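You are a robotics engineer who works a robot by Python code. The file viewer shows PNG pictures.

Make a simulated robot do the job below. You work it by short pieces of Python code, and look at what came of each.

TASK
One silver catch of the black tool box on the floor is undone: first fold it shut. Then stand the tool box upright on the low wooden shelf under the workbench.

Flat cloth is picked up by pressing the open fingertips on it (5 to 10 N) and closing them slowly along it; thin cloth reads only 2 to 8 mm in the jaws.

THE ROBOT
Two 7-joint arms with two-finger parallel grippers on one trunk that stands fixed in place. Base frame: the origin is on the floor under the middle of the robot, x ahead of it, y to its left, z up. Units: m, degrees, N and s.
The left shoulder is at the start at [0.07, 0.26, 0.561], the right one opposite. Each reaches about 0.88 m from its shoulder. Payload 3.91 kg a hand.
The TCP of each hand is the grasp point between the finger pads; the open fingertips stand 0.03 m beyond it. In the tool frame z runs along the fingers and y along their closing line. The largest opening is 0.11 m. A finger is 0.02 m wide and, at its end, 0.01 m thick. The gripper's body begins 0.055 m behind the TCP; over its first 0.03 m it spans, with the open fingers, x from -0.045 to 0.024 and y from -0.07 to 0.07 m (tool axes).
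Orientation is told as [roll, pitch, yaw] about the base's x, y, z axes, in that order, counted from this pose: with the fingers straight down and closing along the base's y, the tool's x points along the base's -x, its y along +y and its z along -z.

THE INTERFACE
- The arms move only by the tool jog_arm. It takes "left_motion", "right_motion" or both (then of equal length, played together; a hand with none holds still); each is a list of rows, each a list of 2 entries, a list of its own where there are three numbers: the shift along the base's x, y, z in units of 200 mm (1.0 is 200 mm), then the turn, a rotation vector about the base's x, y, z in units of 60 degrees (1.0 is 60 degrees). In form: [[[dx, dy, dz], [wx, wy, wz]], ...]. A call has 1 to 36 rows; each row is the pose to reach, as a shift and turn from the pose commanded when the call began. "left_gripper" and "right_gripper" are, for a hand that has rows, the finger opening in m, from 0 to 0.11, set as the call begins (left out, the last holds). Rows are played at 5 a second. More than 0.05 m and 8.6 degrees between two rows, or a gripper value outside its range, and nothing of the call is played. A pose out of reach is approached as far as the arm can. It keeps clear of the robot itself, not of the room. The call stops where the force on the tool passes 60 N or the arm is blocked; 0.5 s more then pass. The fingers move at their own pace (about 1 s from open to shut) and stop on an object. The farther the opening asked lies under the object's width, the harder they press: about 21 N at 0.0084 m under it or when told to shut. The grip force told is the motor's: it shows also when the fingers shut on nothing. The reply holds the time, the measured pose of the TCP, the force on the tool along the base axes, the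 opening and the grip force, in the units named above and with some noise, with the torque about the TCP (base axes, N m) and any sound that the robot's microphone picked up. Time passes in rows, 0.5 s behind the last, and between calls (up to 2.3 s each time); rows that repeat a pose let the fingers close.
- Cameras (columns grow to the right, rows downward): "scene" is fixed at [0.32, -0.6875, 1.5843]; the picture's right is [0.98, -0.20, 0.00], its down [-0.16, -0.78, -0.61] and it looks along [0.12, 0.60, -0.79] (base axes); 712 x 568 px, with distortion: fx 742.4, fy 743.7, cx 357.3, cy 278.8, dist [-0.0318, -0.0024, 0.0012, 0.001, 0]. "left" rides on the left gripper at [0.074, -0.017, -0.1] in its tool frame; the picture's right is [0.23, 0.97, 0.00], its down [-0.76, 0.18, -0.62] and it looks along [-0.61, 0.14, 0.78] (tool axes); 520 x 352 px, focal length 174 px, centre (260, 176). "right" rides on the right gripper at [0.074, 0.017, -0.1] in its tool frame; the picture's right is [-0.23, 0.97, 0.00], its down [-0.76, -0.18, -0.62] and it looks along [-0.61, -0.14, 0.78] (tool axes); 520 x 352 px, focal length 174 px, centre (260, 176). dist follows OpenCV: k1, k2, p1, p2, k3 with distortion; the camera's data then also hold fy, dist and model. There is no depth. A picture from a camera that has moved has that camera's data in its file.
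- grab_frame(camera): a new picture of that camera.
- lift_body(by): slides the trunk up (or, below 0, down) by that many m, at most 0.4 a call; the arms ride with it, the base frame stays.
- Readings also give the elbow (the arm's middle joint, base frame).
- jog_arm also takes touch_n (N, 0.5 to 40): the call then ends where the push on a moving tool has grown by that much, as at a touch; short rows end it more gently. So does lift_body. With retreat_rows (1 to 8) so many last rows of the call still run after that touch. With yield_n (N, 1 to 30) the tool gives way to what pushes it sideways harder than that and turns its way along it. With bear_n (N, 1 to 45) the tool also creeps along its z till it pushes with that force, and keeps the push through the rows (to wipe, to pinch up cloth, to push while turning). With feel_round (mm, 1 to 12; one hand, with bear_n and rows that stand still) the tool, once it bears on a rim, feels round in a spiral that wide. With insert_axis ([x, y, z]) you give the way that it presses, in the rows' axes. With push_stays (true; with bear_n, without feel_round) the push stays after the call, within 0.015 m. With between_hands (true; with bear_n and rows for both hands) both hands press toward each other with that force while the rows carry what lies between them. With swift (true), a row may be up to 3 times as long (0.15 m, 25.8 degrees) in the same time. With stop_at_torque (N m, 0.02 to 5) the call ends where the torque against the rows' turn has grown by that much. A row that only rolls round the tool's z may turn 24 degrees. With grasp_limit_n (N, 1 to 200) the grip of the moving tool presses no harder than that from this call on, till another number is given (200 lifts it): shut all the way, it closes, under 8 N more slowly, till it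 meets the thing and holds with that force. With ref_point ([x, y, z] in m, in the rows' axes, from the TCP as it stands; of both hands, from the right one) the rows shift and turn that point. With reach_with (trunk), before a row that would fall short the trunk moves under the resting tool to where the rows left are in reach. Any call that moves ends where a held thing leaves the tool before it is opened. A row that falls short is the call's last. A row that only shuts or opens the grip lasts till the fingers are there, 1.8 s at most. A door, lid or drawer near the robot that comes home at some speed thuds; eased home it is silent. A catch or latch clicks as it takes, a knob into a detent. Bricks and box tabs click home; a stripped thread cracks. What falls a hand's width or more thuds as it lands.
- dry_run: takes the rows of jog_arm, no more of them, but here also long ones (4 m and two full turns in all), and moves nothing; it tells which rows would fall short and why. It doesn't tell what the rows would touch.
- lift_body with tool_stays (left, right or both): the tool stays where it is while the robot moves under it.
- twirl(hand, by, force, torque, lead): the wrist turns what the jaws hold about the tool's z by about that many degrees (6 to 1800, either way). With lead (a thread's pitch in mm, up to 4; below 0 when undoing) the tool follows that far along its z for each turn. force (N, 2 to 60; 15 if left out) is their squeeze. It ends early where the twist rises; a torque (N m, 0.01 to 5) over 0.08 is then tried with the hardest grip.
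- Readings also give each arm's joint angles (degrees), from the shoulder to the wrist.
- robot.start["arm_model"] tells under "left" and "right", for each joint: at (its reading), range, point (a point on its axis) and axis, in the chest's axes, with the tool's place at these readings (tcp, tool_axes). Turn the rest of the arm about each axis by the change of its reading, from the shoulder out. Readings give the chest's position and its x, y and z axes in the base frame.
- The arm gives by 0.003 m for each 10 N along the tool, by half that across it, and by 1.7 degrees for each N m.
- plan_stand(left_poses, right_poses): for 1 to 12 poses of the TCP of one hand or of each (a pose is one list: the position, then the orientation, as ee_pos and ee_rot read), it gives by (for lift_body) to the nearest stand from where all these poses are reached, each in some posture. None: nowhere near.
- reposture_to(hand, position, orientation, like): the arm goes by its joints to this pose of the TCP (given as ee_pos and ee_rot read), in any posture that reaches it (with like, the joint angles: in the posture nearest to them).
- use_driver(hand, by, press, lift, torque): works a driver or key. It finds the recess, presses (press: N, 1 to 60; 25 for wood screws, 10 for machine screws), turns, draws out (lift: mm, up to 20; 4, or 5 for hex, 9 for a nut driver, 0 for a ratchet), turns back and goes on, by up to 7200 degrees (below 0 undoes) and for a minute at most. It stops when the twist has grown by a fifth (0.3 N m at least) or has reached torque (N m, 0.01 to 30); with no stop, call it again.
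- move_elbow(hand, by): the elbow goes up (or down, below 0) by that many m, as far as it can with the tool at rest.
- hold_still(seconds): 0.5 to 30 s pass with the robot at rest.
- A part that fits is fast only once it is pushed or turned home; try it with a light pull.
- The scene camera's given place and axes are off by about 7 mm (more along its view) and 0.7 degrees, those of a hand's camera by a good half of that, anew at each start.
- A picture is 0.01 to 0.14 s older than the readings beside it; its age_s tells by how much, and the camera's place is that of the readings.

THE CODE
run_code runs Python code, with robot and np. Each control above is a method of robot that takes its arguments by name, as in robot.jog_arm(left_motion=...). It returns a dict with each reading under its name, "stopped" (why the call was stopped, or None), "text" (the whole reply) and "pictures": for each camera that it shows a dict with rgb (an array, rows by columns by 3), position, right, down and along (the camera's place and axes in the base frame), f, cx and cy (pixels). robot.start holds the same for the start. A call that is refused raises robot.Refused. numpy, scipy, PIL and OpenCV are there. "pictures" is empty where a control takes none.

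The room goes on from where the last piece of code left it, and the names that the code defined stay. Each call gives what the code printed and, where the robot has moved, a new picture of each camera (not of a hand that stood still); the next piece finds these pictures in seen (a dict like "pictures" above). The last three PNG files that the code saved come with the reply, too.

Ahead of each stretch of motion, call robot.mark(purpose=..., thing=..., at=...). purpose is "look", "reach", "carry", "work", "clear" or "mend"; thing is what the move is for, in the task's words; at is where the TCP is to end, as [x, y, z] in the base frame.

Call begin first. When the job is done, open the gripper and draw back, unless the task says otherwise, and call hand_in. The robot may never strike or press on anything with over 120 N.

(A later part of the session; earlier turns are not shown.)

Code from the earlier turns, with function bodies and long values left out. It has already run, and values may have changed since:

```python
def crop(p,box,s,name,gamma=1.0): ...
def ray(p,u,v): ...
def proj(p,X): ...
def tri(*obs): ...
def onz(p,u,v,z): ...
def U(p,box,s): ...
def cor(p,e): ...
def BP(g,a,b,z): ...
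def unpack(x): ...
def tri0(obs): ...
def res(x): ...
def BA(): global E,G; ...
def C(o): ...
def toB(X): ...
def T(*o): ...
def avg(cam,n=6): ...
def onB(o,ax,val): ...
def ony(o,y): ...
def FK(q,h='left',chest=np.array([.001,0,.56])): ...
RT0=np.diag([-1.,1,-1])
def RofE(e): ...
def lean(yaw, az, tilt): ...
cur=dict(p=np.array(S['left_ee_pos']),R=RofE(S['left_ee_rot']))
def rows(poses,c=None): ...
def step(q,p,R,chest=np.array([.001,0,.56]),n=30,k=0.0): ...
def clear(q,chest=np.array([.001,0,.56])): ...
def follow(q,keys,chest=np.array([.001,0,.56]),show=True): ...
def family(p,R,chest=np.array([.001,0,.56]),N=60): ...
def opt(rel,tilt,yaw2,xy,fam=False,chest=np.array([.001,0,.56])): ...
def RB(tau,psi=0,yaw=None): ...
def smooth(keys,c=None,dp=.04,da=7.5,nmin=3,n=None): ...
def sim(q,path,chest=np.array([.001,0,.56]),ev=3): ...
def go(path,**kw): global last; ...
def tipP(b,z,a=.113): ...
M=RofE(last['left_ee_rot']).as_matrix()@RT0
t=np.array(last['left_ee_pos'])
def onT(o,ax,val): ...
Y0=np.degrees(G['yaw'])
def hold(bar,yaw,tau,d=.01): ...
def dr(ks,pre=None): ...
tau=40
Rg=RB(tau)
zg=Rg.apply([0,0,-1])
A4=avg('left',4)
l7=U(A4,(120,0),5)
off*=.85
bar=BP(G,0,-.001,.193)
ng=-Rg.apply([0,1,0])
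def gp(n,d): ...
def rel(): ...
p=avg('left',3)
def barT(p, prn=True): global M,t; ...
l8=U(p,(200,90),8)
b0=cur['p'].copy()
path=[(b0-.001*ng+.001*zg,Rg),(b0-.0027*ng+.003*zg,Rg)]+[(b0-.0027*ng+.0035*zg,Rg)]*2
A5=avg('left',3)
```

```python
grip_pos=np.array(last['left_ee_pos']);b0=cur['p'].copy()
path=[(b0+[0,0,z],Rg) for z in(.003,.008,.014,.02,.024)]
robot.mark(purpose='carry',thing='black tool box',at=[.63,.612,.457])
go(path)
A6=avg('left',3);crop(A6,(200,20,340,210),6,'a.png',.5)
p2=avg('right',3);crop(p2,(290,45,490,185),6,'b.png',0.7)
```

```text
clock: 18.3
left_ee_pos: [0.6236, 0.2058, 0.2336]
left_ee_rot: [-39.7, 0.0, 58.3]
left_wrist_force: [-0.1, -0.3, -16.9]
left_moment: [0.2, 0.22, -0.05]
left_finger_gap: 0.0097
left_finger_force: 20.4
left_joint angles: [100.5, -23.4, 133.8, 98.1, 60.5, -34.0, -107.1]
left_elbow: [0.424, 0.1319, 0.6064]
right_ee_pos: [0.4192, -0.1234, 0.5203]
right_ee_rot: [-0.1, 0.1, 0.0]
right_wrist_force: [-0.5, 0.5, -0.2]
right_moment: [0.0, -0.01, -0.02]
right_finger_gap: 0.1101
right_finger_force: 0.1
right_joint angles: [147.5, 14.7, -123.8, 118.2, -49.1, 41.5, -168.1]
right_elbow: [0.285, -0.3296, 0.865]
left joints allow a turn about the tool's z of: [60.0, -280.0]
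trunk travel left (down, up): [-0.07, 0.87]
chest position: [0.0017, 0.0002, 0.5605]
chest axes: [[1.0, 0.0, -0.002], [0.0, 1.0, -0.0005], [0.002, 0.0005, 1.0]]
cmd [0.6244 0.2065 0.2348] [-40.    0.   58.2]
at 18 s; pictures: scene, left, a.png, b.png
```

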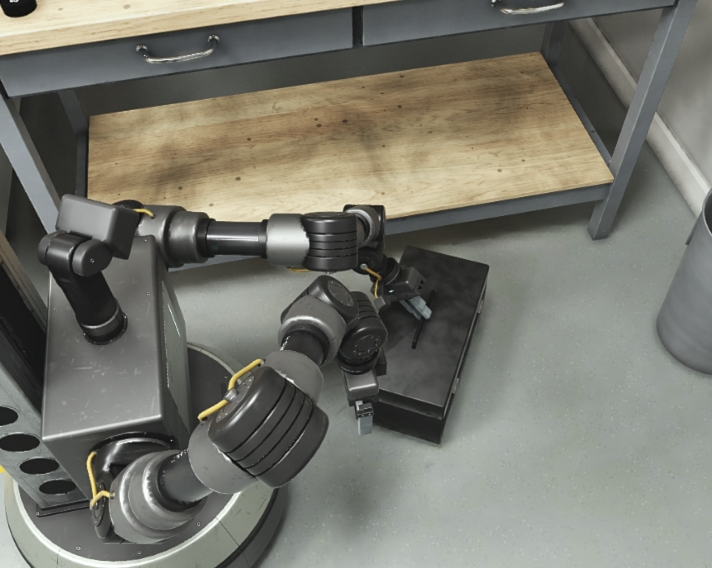

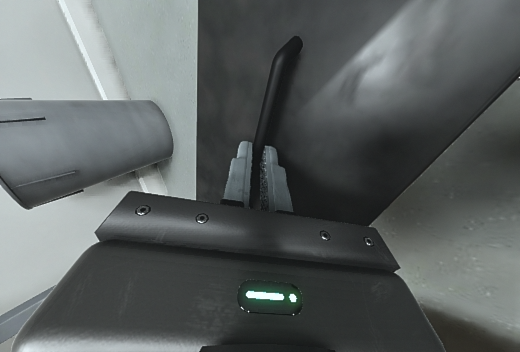

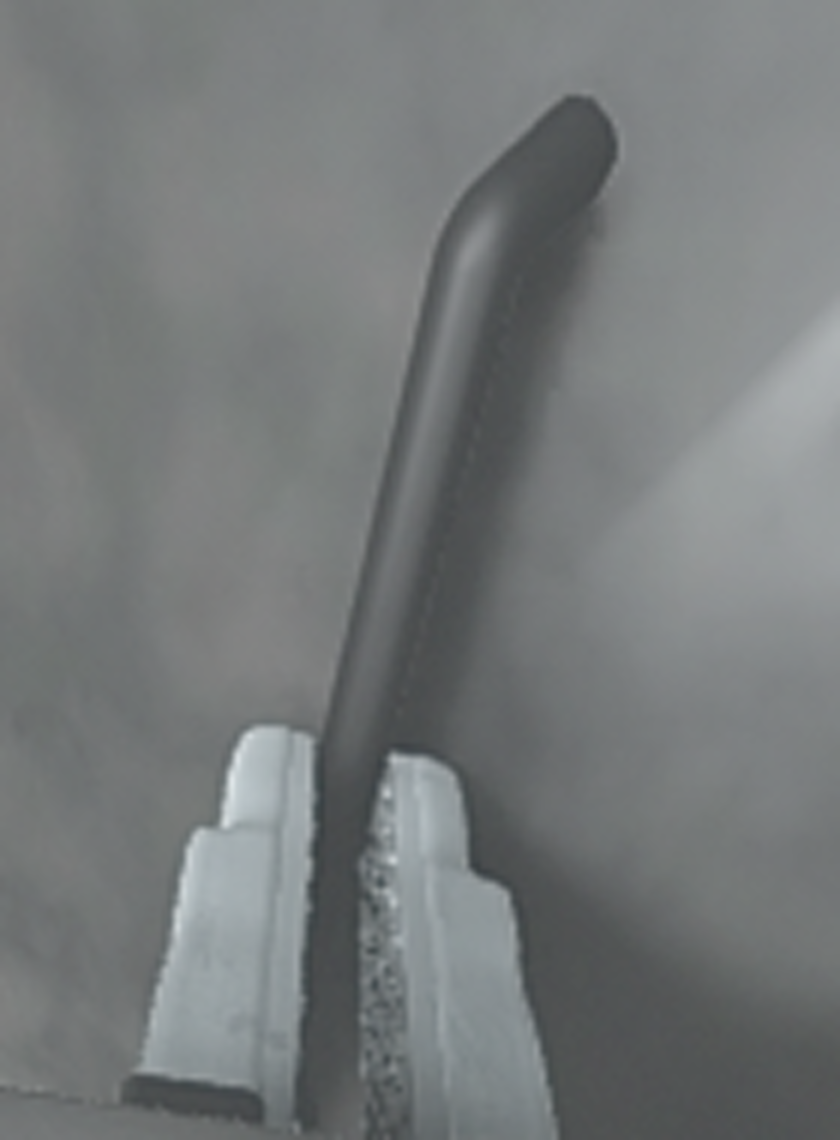

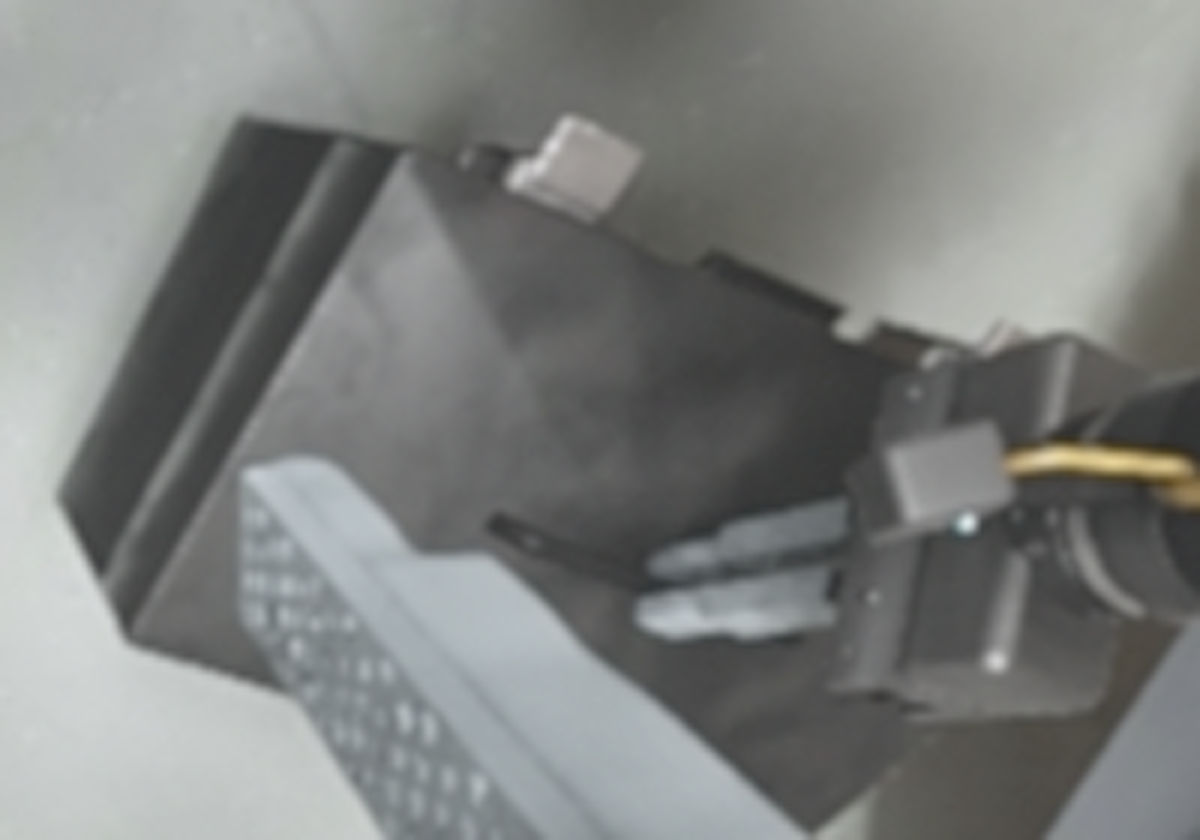

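```python
D=.0055
def ss(x):x=np.clip(x,0,1);return x*x*(3-2*x)
def trap(x,a=.3):
    x=np.clip(x,0,1);v=1/(1-a)
    return v*x*x/(2*a) if x<a else (1-v*(1-x)**2/(2*a) if x>1-a else v*(x-a/2))
bs=cur['p']+(.03-D)*zg
path=[];N=36
for i in range(1,N+1):
    z=bs[2]+(.468-bs[2])*trap(i/16)
    y=bs[1]+.02*ss(i/12)+(.555-bs[1]-.02)*trap((i-12)/24,.22)
    x=bs[0]+.042*ss(i/14)-.03*ss((i-20)/16)
    yw=Y0+(163-Y0)*trap((i-14)/22,.22)
    path.append(hold([x,y,z],yw,tau,D))
    if i%2==0:print(i,np.round([x,y,z,yw],3),'box ymax %.3f bottom %.3f'%(y+.198*abs(np.sin(np.radians(yw)))+.102*abs(np.cos(np.radians(yw))),z-.194))
qe=sim(last['left_joint angles'],path)
print(dr([],path))
print(dr([hold([.635,.625,.455],180,tau,D),hold([.635,.625,.436],180,tau,D)],path[1::2]))
```

```text
2 [ 0.64   0.2    0.225 58.16 ] box ymax 0.422 bottom 0.031
4 [ 0.646  0.203  0.254 58.16 ] box ymax 0.425 bottom 0.060
6 [ 0.654  0.208  0.297 58.16 ] box ymax 0.430 bottom 0.103
8 [ 0.663  0.213  0.342 58.16 ] box ymax 0.435 bottom 0.148
10 [ 0.671  0.217  0.387 58.16 ] box ymax 0.439 bottom 0.193
12 [ 0.677  0.218  0.431 58.16 ] box ymax 0.440 bottom 0.237
14 [ 0.68   0.225  0.459 58.16 ] box ymax 0.447 bottom 0.265
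16 [ 0.68   0.245  0.468 60.684] box ymax 0.468 bottom 0.274
18 [ 0.68   0.279  0.468 68.258] box ymax 0.500 bottom 0.274
20 [ 0.68   0.315  0.468 80.032] box ymax 0.527 bottom 0.274
22 [ 0.678  0.351  0.468 92.251] box ymax 0.552 bottom 0.274
24 [  0.675   0.387   0.468 104.47 ] box ymax 0.604 bottom 0.274
26 [  0.67    0.423   0.468 116.689] box ymax 0.645 bottom 0.274
28 [  0.665   0.459   0.468 128.909] box ymax 0.677 bottom 0.274
30 [  0.659   0.495   0.468 141.128] box ymax 0.698 bottom 0.274
32 [  0.654   0.528   0.468 152.902] box ymax 0.709 bottom 0.274
34 [  0.651   0.548   0.468 160.475] box ymax 0.710 bottom 0.274
36 [  0.65    0.555   0.468 163.   ] box ymax 0.710 bottom 0.274
0 [0.625 0.207 0.237] [ 101.  -23.  134.   98.   61.  -34. -108.] 0.000 [0.43 0.13 0.61] (0.182, 'body', 'shelf')
3 [0.633 0.212 0.272] [ 105.  -23.  133.   99.   63.  -30. -108.] 0.000 [0.42 0.13 0.63] (0.182, 'body', 'shelf')
6 [0.645 0.219 0.338] [ 111.  -23.  130.   99.   67.  -24. -106.] 0.000 [0.41 0.14 0.67] (0.187, 'fore', 'drawer')
9 [0.658 0.225 0.406] [ 118.  -23.  126.   96.   71.  -17. -102.] 0.000 [0.4  0.14 0.71] (0.138, 'fore', 'drawer')
12 [0.666 0.228 0.466] [122. -22. 124.  93.  74. -11. -98.] 0.000 [0.38 0.14 0.74] (0.106, 'fore', 'drawer')
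15 [0.666 0.253 0.487] [123. -20. 120.  92.  76.  -9. -96.] 0.000 [0.38 0.15 0.75] (0.081, 'fore', 'drawer')
18 [0.665 0.301 0.487] [123. -21. 117.  95.  71. -11. -88.] 0.000 [0.38 0.15 0.74] (0.07, 'fore', 'drawer')
21 [0.663 0.35  0.487] [122. -22. 116.  98.  61. -10. -73.] 0.000 [0.38 0.14 0.74] (0.076, 'fore', 'drawer')
24 [0.658 0.399 0.487] [122. -23. 115.  98.  51.  -6. -57.] 0.000 [0.38 0.14 0.74] (0.08, 'fore', 'drawer')
27 [0.652 0.449 0.487] [119. -22. 112.  95.  44.   2. -40.] 0.000 [0.39 0.14 0.72] (0.077, 'fore', 'drawer')
30 [0.648 0.499 0.487] [115. -18. 110.  87.  40.  13. -23.] 0.000 [0.41 0.17 0.71] (0.062, 'fore', 'drawer')
33 [0.646 0.533 0.487] [114. -14. 110.  79.  37.  24. -12.] 0.000 [0.42 0.2  0.7 ] (0.045, 'fore', 'drawer')
35 [0.645 0.54  0.487] [114. -13. 110.  78.  36.  26. -10.] 0.000 [0.42 0.2  0.7 ] (0.041, 'fore', 'drawer')
every row is in reach
every row is in reach
at 18 s; pictures: scene
```

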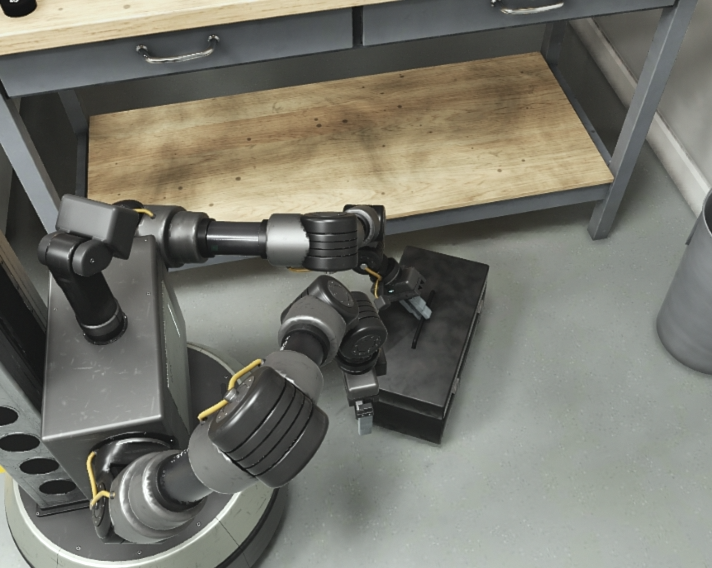

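```python
robot.mark(purpose='carry',thing='black tool box',at=[.635,.61,.457])
go(path)
q=last['left_joint angles'];print(clear(q),FK(q)[2].round(3))
A7=avg('left',3);crop(A7,(200,20,340,210),6,'a.png',.5)
sc=avg('scene',3);crop(sc,(230,0,530,280),4,'b.png',0.8)
```

```text
clock: 26.8
left_ee_pos: [0.6448, 0.5404, 0.4862]
left_ee_rot: [-39.9, -0.1, 162.9]
left_wrist_force: [0.8, -0.4, -17.3]
left_moment: [-0.3, 0.06, 0.0]
left_finger_gap: 0.0095
left_finger_force: 20.8
left_joint angles: [120.5, -10.6, 125.0, 79.9, 19.8, 29.1, -19.9]
left_elbow: [0.4048, 0.2138, 0.735]
right_ee_pos: [0.4193, -0.1229, 0.5201]
right_ee_rot: [-0.2, 0.1, 0.0]
right_wrist_force: [-0.6, 0.0, 0.8]
right_moment: [-0.03, -0.01, 0.0]
right_finger_gap: 0.1101
right_finger_force: 0.0
right_joint angles: [147.5, 14.8, -123.8, 118.2, -49.1, 41.5, -168.1]
right_elbow: [0.2831, -0.3316, 0.8668]
left joints allow a turn about the tool's z of: [190.0, -200.0]
trunk travel left (down, up): [-0.07, 0.87]
chest position: [0.0013, 0.0007, 0.5599]
chest axes: [[1.0, 0.0, -0.0022], [0.0, 1.0, -0.0019], [0.0022, 0.0019, 1.0]]
cmd [0.6451 0.5399 0.4868] [-40.  -0. 163.]
(0.046, 'fore', 'drawer') [[0.071 0.188 0.56 ]
 [0.071 0.26  0.56 ]
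 [0.167 0.239 0.617]
 [0.404 0.215 0.736]
 [0.559 0.382 0.678]
 [0.608 0.423 0.635]
 [0.619 0.456 0.593]]
at 27 s; pictures: scene, left, a.png, b.png
```

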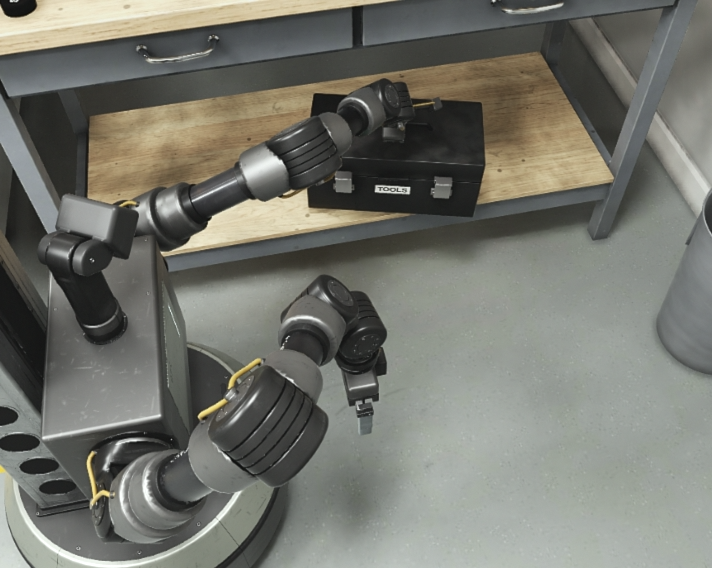

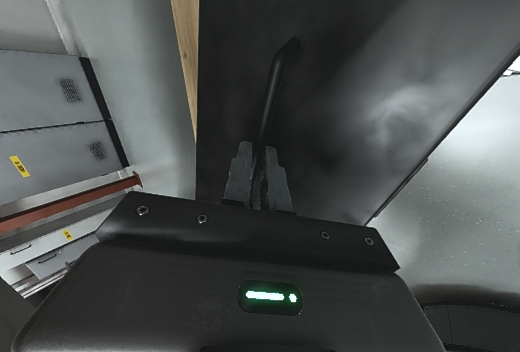

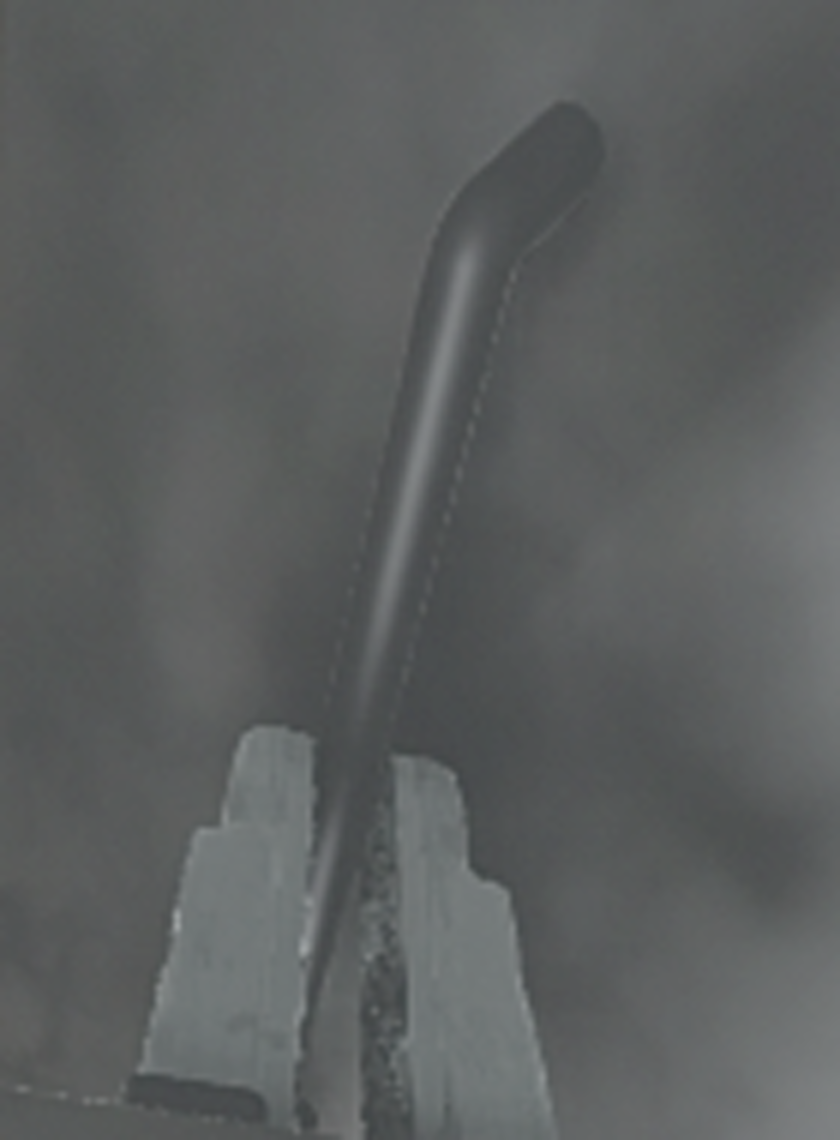

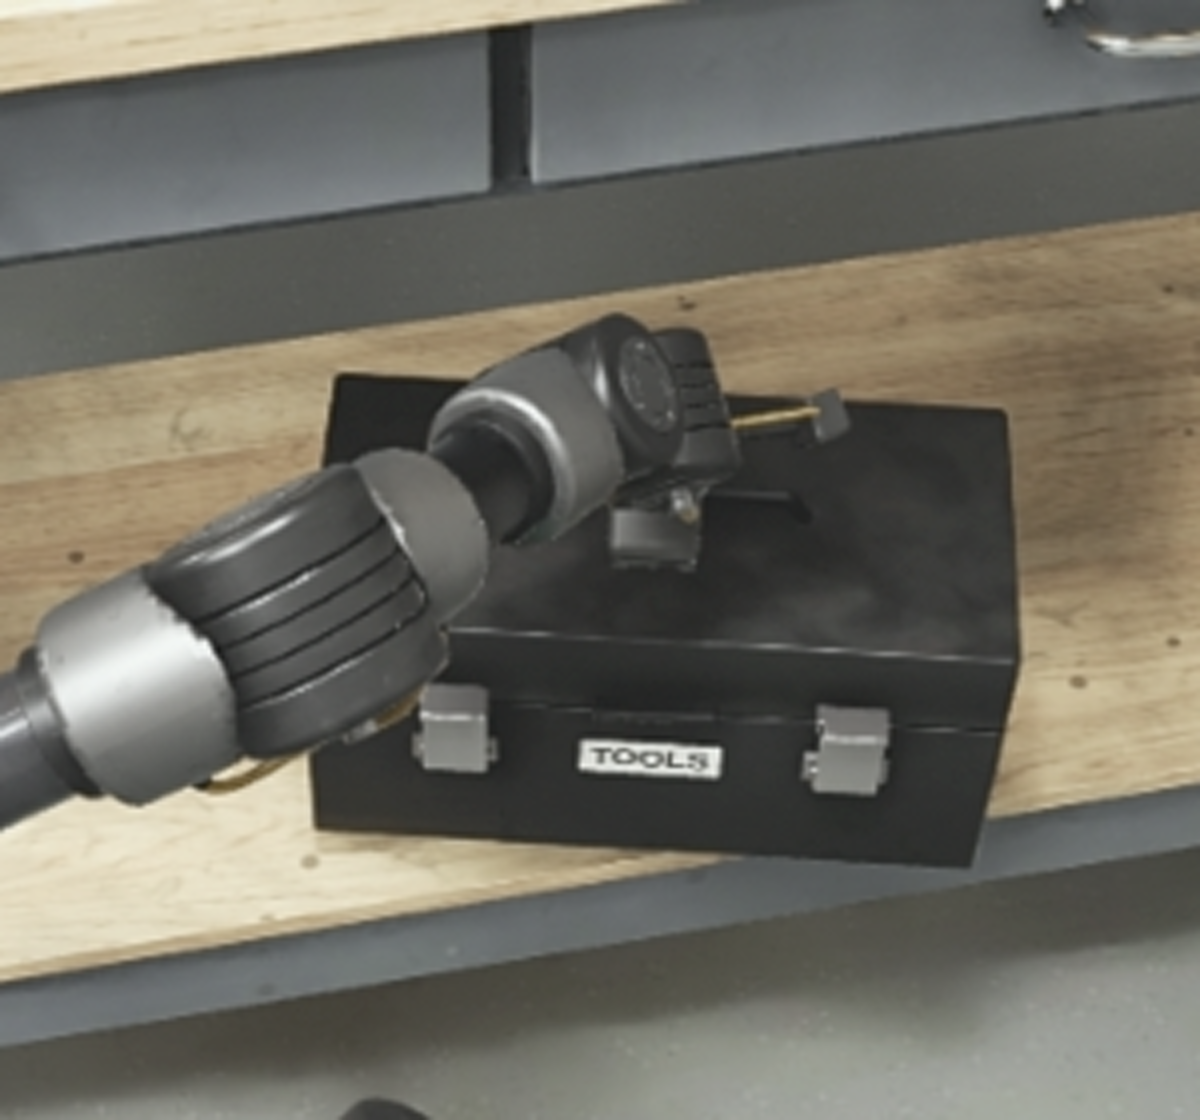

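```python
path=[]
for i in range(1,9):
    s=trap(i/8,.35);path.append(hold([.65-.012*s,.555+.075*s,.468-.014*ss(i/7)],163+17*s,tau,D))
qe=sim(last['left_joint angles'],path,ev=2)
d=dr([],path);print(d);assert d.startswith('every') and clear(qe)[0]>.015
robot.mark(purpose='carry',thing='black tool box',at=[.638,.614,.458])
go(path)
assert not last['stopped']
b0=cur['p'].copy();Re=cur['R']
if last['left_wrist_force'][2]<-10:
    go([(b0-[0,0,z],Re) for z in(.004,.008,.011,.013,.015,.017,.019,.021,.023)],touch_n=14)
print(clear(last['left_joint angles']))
sc=avg('scene',3);crop(sc,(230,0,530,280),4,'b.png',0.8)
```

```text
0 [0.645 0.542 0.486] [120. -10. 125.  79.  20.  30. -19.] 0.000 [0.41 0.22 0.73] (0.046, 'fore', 'drawer')
2 [0.643 0.563 0.481] [119.  -7. 125.  76.  18.  33. -17.] 0.000 [0.41 0.24 0.73] (0.038, 'fore', 'drawer')
4 [0.64  0.591 0.476] [117.  -3. 125.  70.  16.  39. -13.] 0.000 [0.42 0.26 0.71] (0.032, 'fore', 'drawer')
6 [0.638 0.612 0.473] [115.   0. 126.  65.  15.  43. -11.] 0.000 [0.42 0.29 0.7 ] (0.031, 'fore', 'drawer')
7 [0.638 0.614 0.473] [115.   1. 126.  64.  15.  44. -10.] 0.000 [0.42 0.29 0.7 ] (0.031, 'fore', 'drawer')
every row is in reach
clock: 28.9
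left_ee_pos: [0.6365, 0.6149, 0.4721]
left_ee_rot: [-40.0, 0.0, 179.7]
left_wrist_force: [-0.1, 0.4, -17.1]
left_moment: [-0.3, -0.04, 0.0]
left_finger_gap: 0.0095
left_finger_force: 20.9
left_joint angles: [115.2, 0.2, 124.8, 64.5, 16.1, 43.3, -9.9]
left_elbow: [0.4213, 0.2864, 0.7058]
right_ee_pos: [0.4193, -0.1229, 0.5202]
right_ee_rot: [-0.2, 0.1, 0.0]
right_wrist_force: [-0.5, 0.3, 0.7]
right_moment: [0.03, 0.03, 0.01]
right_finger_gap: 0.1101
right_finger_force: 0.0
right_joint angles: [147.5, 14.8, -123.8, 118.2, -49.1, 41.5, -168.1]
right_elbow: [0.2831, -0.3316, 0.8668]
left joints allow a turn about the tool's z of: [210.0, -200.0]
trunk travel left (down, up): [-0.07, 0.87]
chest position: [0.0013, 0.0007, 0.5599]
chest axes: [[1.0, 0.0, -0.0021], [0.0, 1.0, -0.0021], [0.0021, 0.0021, 1.0]]
cmd [0.638  0.6143 0.4728] [-40.   0. 180.]
RESYNC
clock: 31.1
left_ee_pos: [0.6378, 0.6128, 0.462]
left_ee_rot: [-40.6, 0.1, -179.7]
left_wrist_force: [-0.4, 1.2, -8.7]
left_moment: [-0.13, -0.1, 0.06]
left_finger_gap: 0.0095
left_finger_force: 20.6
left_joint angles: [113.9, -0.2, 124.7, 64.8, 15.7, 42.5, -8.7]
left_elbow: [0.4218, 0.2848, 0.695]
right_ee_pos: [0.4189, -0.1232, 0.5204]
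right_ee_rot: [-0.1, 0.1, 0.0]
right_wrist_force: [-0.6, 0.0, 0.2]
right_moment: [0.02, -0.01, 0.02]
right_finger_gap: 0.1101
right_finger_force: 0.0
right_joint angles: [147.5, 14.8, -123.8, 118.2, -49.1, 41.5, -168.1]
right_elbow: [0.2831, -0.3316, 0.8668]
left joints allow a turn about the tool's z of: [210.0, -200.0]
trunk travel left (down, up): [-0.07, 0.87]
chest position: [0.0008, 0.0004, 0.5599]
chest axes: [[1.0, 0.0, -0.0011], [0.0, 1.0, -0.0012], [0.0011, 0.0012, 1.0]]
stopped in row 8 (left hand): the force on the tool changed by as much as was asked; the commanded pose now lies on the row's line, as far along as the tool got
cmd [0.638  0.6143 0.4498] [-40.   0. 180.]
(0.039, 'fore', 'drawer')
at 31 s; pictures: scene, left, b.png
```

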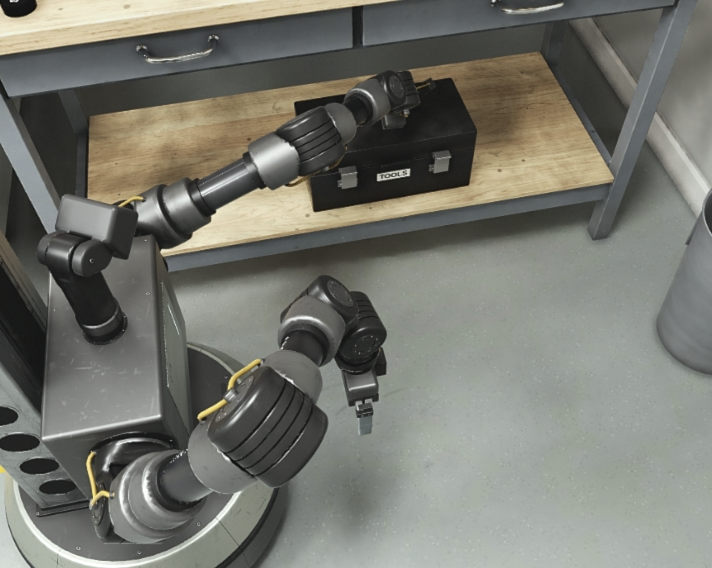

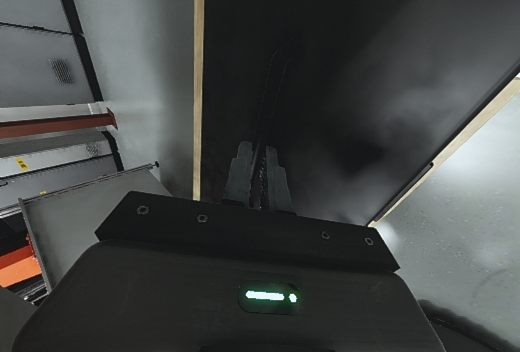

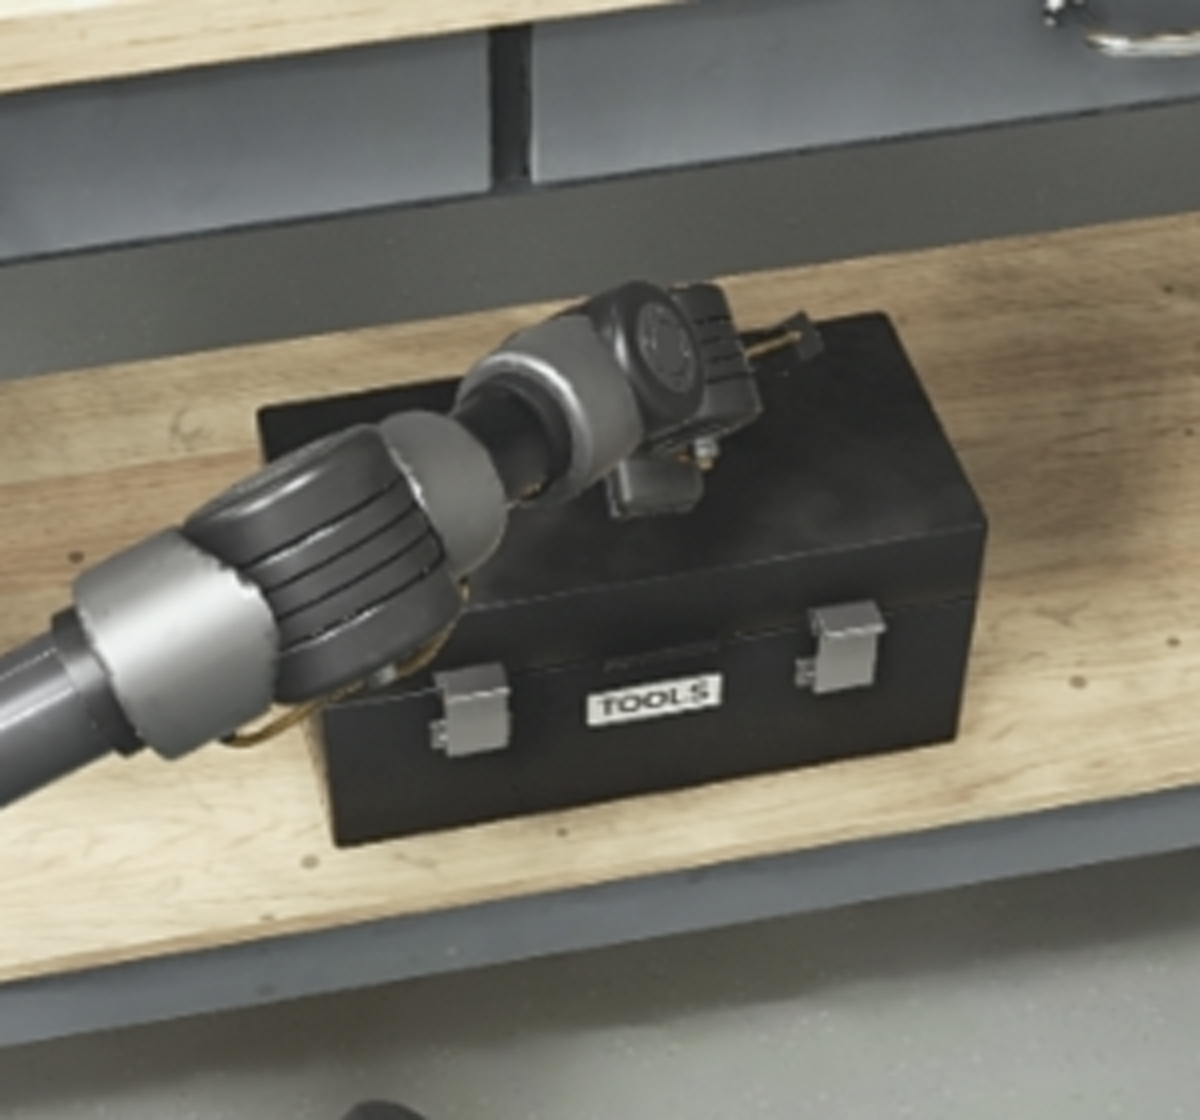

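```python
cur['R']=Re;b0=cur['p'].copy();f_=Re.apply([0,0,-1]);n_=-Re.apply([0,1,0])
p1=[(b0+n*n_-d*f_,Re) for n,d in[(0,0),(.0015,0),(.003,.005),(.003,.017),(.001,.035),(-.004,.055),(-.008,.068)]]
c1=dict(p=p1[-1][0],R=Re)
p2_=smooth([(np.array([.65,.49,.512]),RB(40,0,152)),(np.array([.68,.385,.515]),RB(38,0,110))],c1,dp=.035,da=7.5)
qe=sim(last['left_joint angles'],p1+p2_,ev=2)
d=dr([],p1+p2_);print(d);assert d.startswith('every')
robot.mark(purpose='clear',thing='black tool box',at=p2_[-1][0].tolist())
go(p1,left_gripper=.02)
assert not last['stopped']
go(p2_,left_gripper=.11)
sc=avg('scene',3);crop(sc,(230,0,530,280),4,'b.png',0.8)
pl=avg('left',3);crop(pl,(0,0,520,352),2,'a.png',0.6)
```

```text
0 [0.638 0.613 0.462] [114.   0. 125.  65.  16.  43.  -9.] 0.000 [0.42 0.29 0.7 ] (0.039, 'fore', 'drawer')
2 [0.638 0.612 0.468] [114.   0. 125.  64.  16.  43.  -9.] 0.000 [0.42 0.29 0.7 ] (0.035, 'fore', 'drawer')
4 [0.638 0.591 0.489] [117.  -3. 125.  66.  17.  45.  -9.] 0.000 [0.42 0.27 0.72] (0.021, 'fore', 'drawer')
6 [0.638 0.563 0.509] [119.  -6. 125.  69.  17.  47.  -8.] 0.000 [0.41 0.25 0.73] (0.025, 'fore', 'drawer')
8 [0.64  0.547 0.51 ] [120.  -9. 125.  73.  19.  41. -12.] 0.000 [0.41 0.23 0.74] (0.034, 'wr', 'drawer')
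10 [0.646 0.509 0.511] [123. -14. 124.  82.  23.  29. -21.] 0.000 [0.39 0.19 0.75] (0.053, 'wr', 'drawer')
12 [0.654 0.47  0.513] [125. -18. 124.  89.  28.  18. -31.] 0.000 [0.38 0.17 0.76] (0.069, 'wr', 'drawer')
14 [0.665 0.432 0.514] [128. -19. 125.  92.  33.  11. -43.] 0.000 [0.37 0.16 0.77] (0.078, 'wr', 'drawer')
16 [0.676 0.397 0.515] [129. -19. 126.  92.  40.   6. -53.] 0.000 [0.37 0.16 0.78] (0.081, 'wr', 'drawer')
18 [0.68  0.385 0.515] [129. -19. 127.  91.  42.   5. -57.] 0.000 [0.37 0.16 0.78] (0.08, 'fore', 'drawer')
every row is in reach
clock: 34.8
left_ee_pos: [0.6373, 0.5636, 0.5061]
left_ee_rot: [-39.9, 0.0, -180.0]
left_wrist_force: [-0.2, 0.1, -0.4]
left_moment: [0.0, 0.02, 0.0]
left_finger_gap: 0.0197
left_finger_force: 0.0
left_joint angles: [118.8, -5.9, 124.7, 68.4, 17.8, 46.5, -7.5]
left_elbow: [0.4114, 0.2469, 0.7272]
right_ee_pos: [0.4206, -0.1236, 0.5235]
right_ee_rot: [-0.1, 0.0, 0.0]
right_wrist_force: [-1.1, 0.0, -0.4]
right_moment: [0.01, -0.03, 0.0]
right_finger_gap: 0.1101
right_finger_force: 0.0
right_joint angles: [147.5, 14.8, -123.8, 118.2, -49.1, 41.5, -168.1]
right_elbow: [0.2831, -0.3316, 0.8668]
left joints allow a turn about the tool's z of: [210.0, -200.0]
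trunk travel left (down, up): [-0.07, 0.87]
chest position: [-0.0006, 0.0002, 0.5602]
chest axes: [[1.0, 0.0, -0.0002], [0.0, 1.0, -0.0001], [0.0002, 0.0001, 1.0]]
cmd [0.6378 0.563  0.5089] [-40.   0. 180.]
clock: 37.6
left_ee_pos: [0.6798, 0.387, 0.5124]
left_ee_rot: [-38.2, 0.4, 110.4]
left_wrist_force: [0.0, -0.2, 0.2]
left_moment: [0.01, -0.02, 0.02]
left_finger_gap: 0.1094
left_finger_force: 0.0
left_joint angles: [129.7, -18.1, 128.3, 91.9, 41.0, 5.2, -57.8]
left_elbow: [0.3658, 0.1653, 0.7809]
right_ee_pos: [0.4206, -0.1236, 0.5236]
right_ee_rot: [-0.1, 0.0, 0.0]
right_wrist_force: [-0.6, 0.2, 0.2]
right_moment: [0.02, -0.01, 0.02]
right_finger_gap: 0.1101
right_finger_force: 0.1
right_joint angles: [147.5, 14.8, -123.8, 118.2, -49.1, 41.4, -168.1]
right_elbow: [0.2831, -0.3316, 0.8668]
left joints allow a turn about the tool's z of: [10.0, -240.0]
trunk travel left (down, up): [-0.07, 0.87]
chest position: [-0.0006, 0.0002, 0.5605]
chest axes: [[1.0, 0.0, -0.0001], [0.0, 1.0, -0.0003], [0.0001, 0.0003, 1.0]]
cmd [0.68  0.385 0.515] [-38.   0. 110.]
at 38 s; pictures: scene, left, b.png, a.png
```

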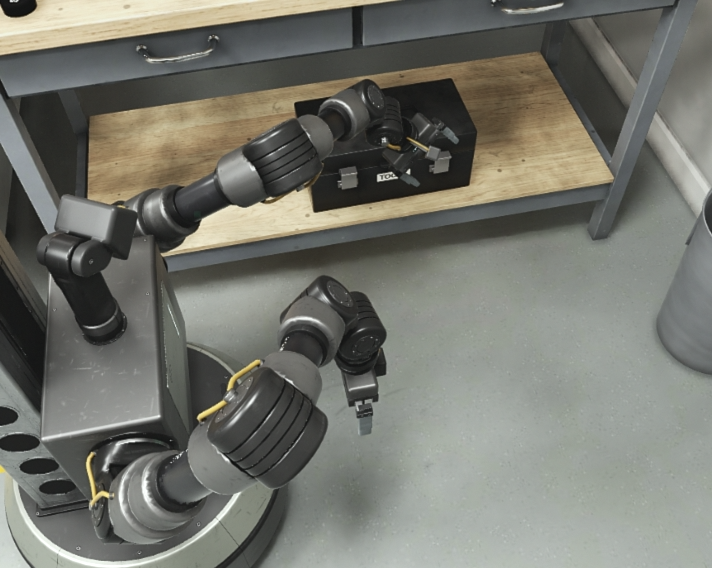

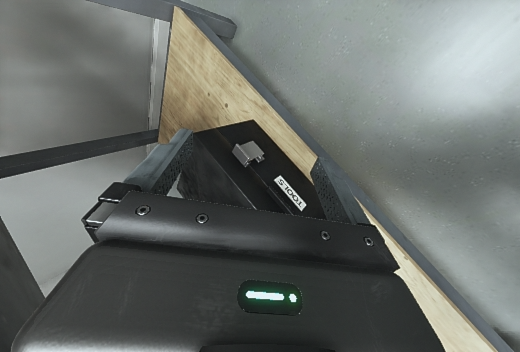

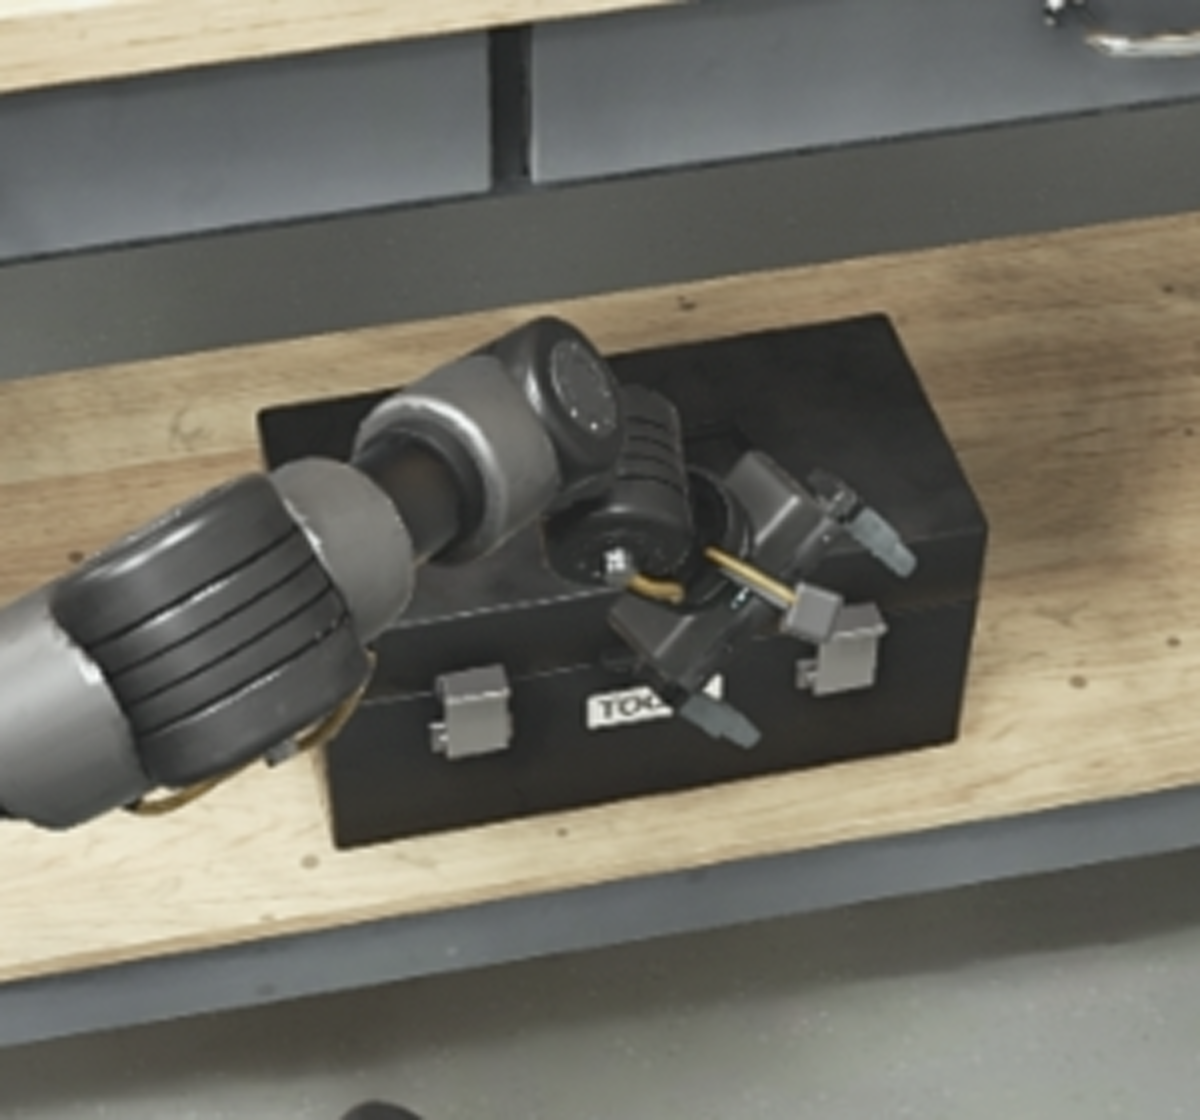

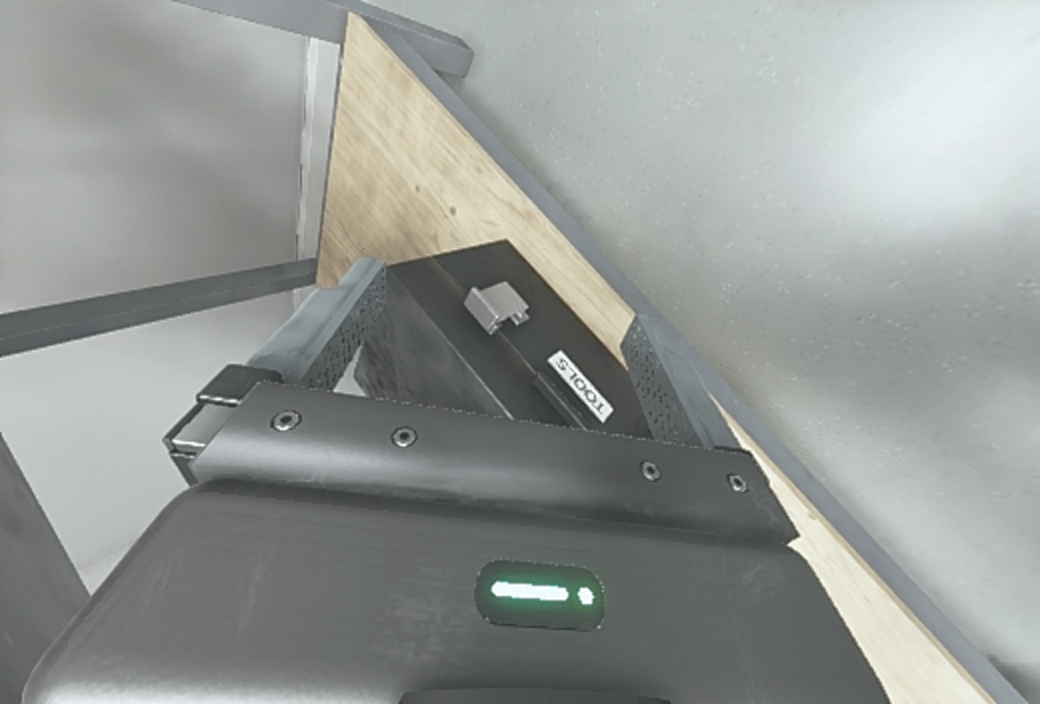

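Request:
hand_in()

```text
Handed in.
```

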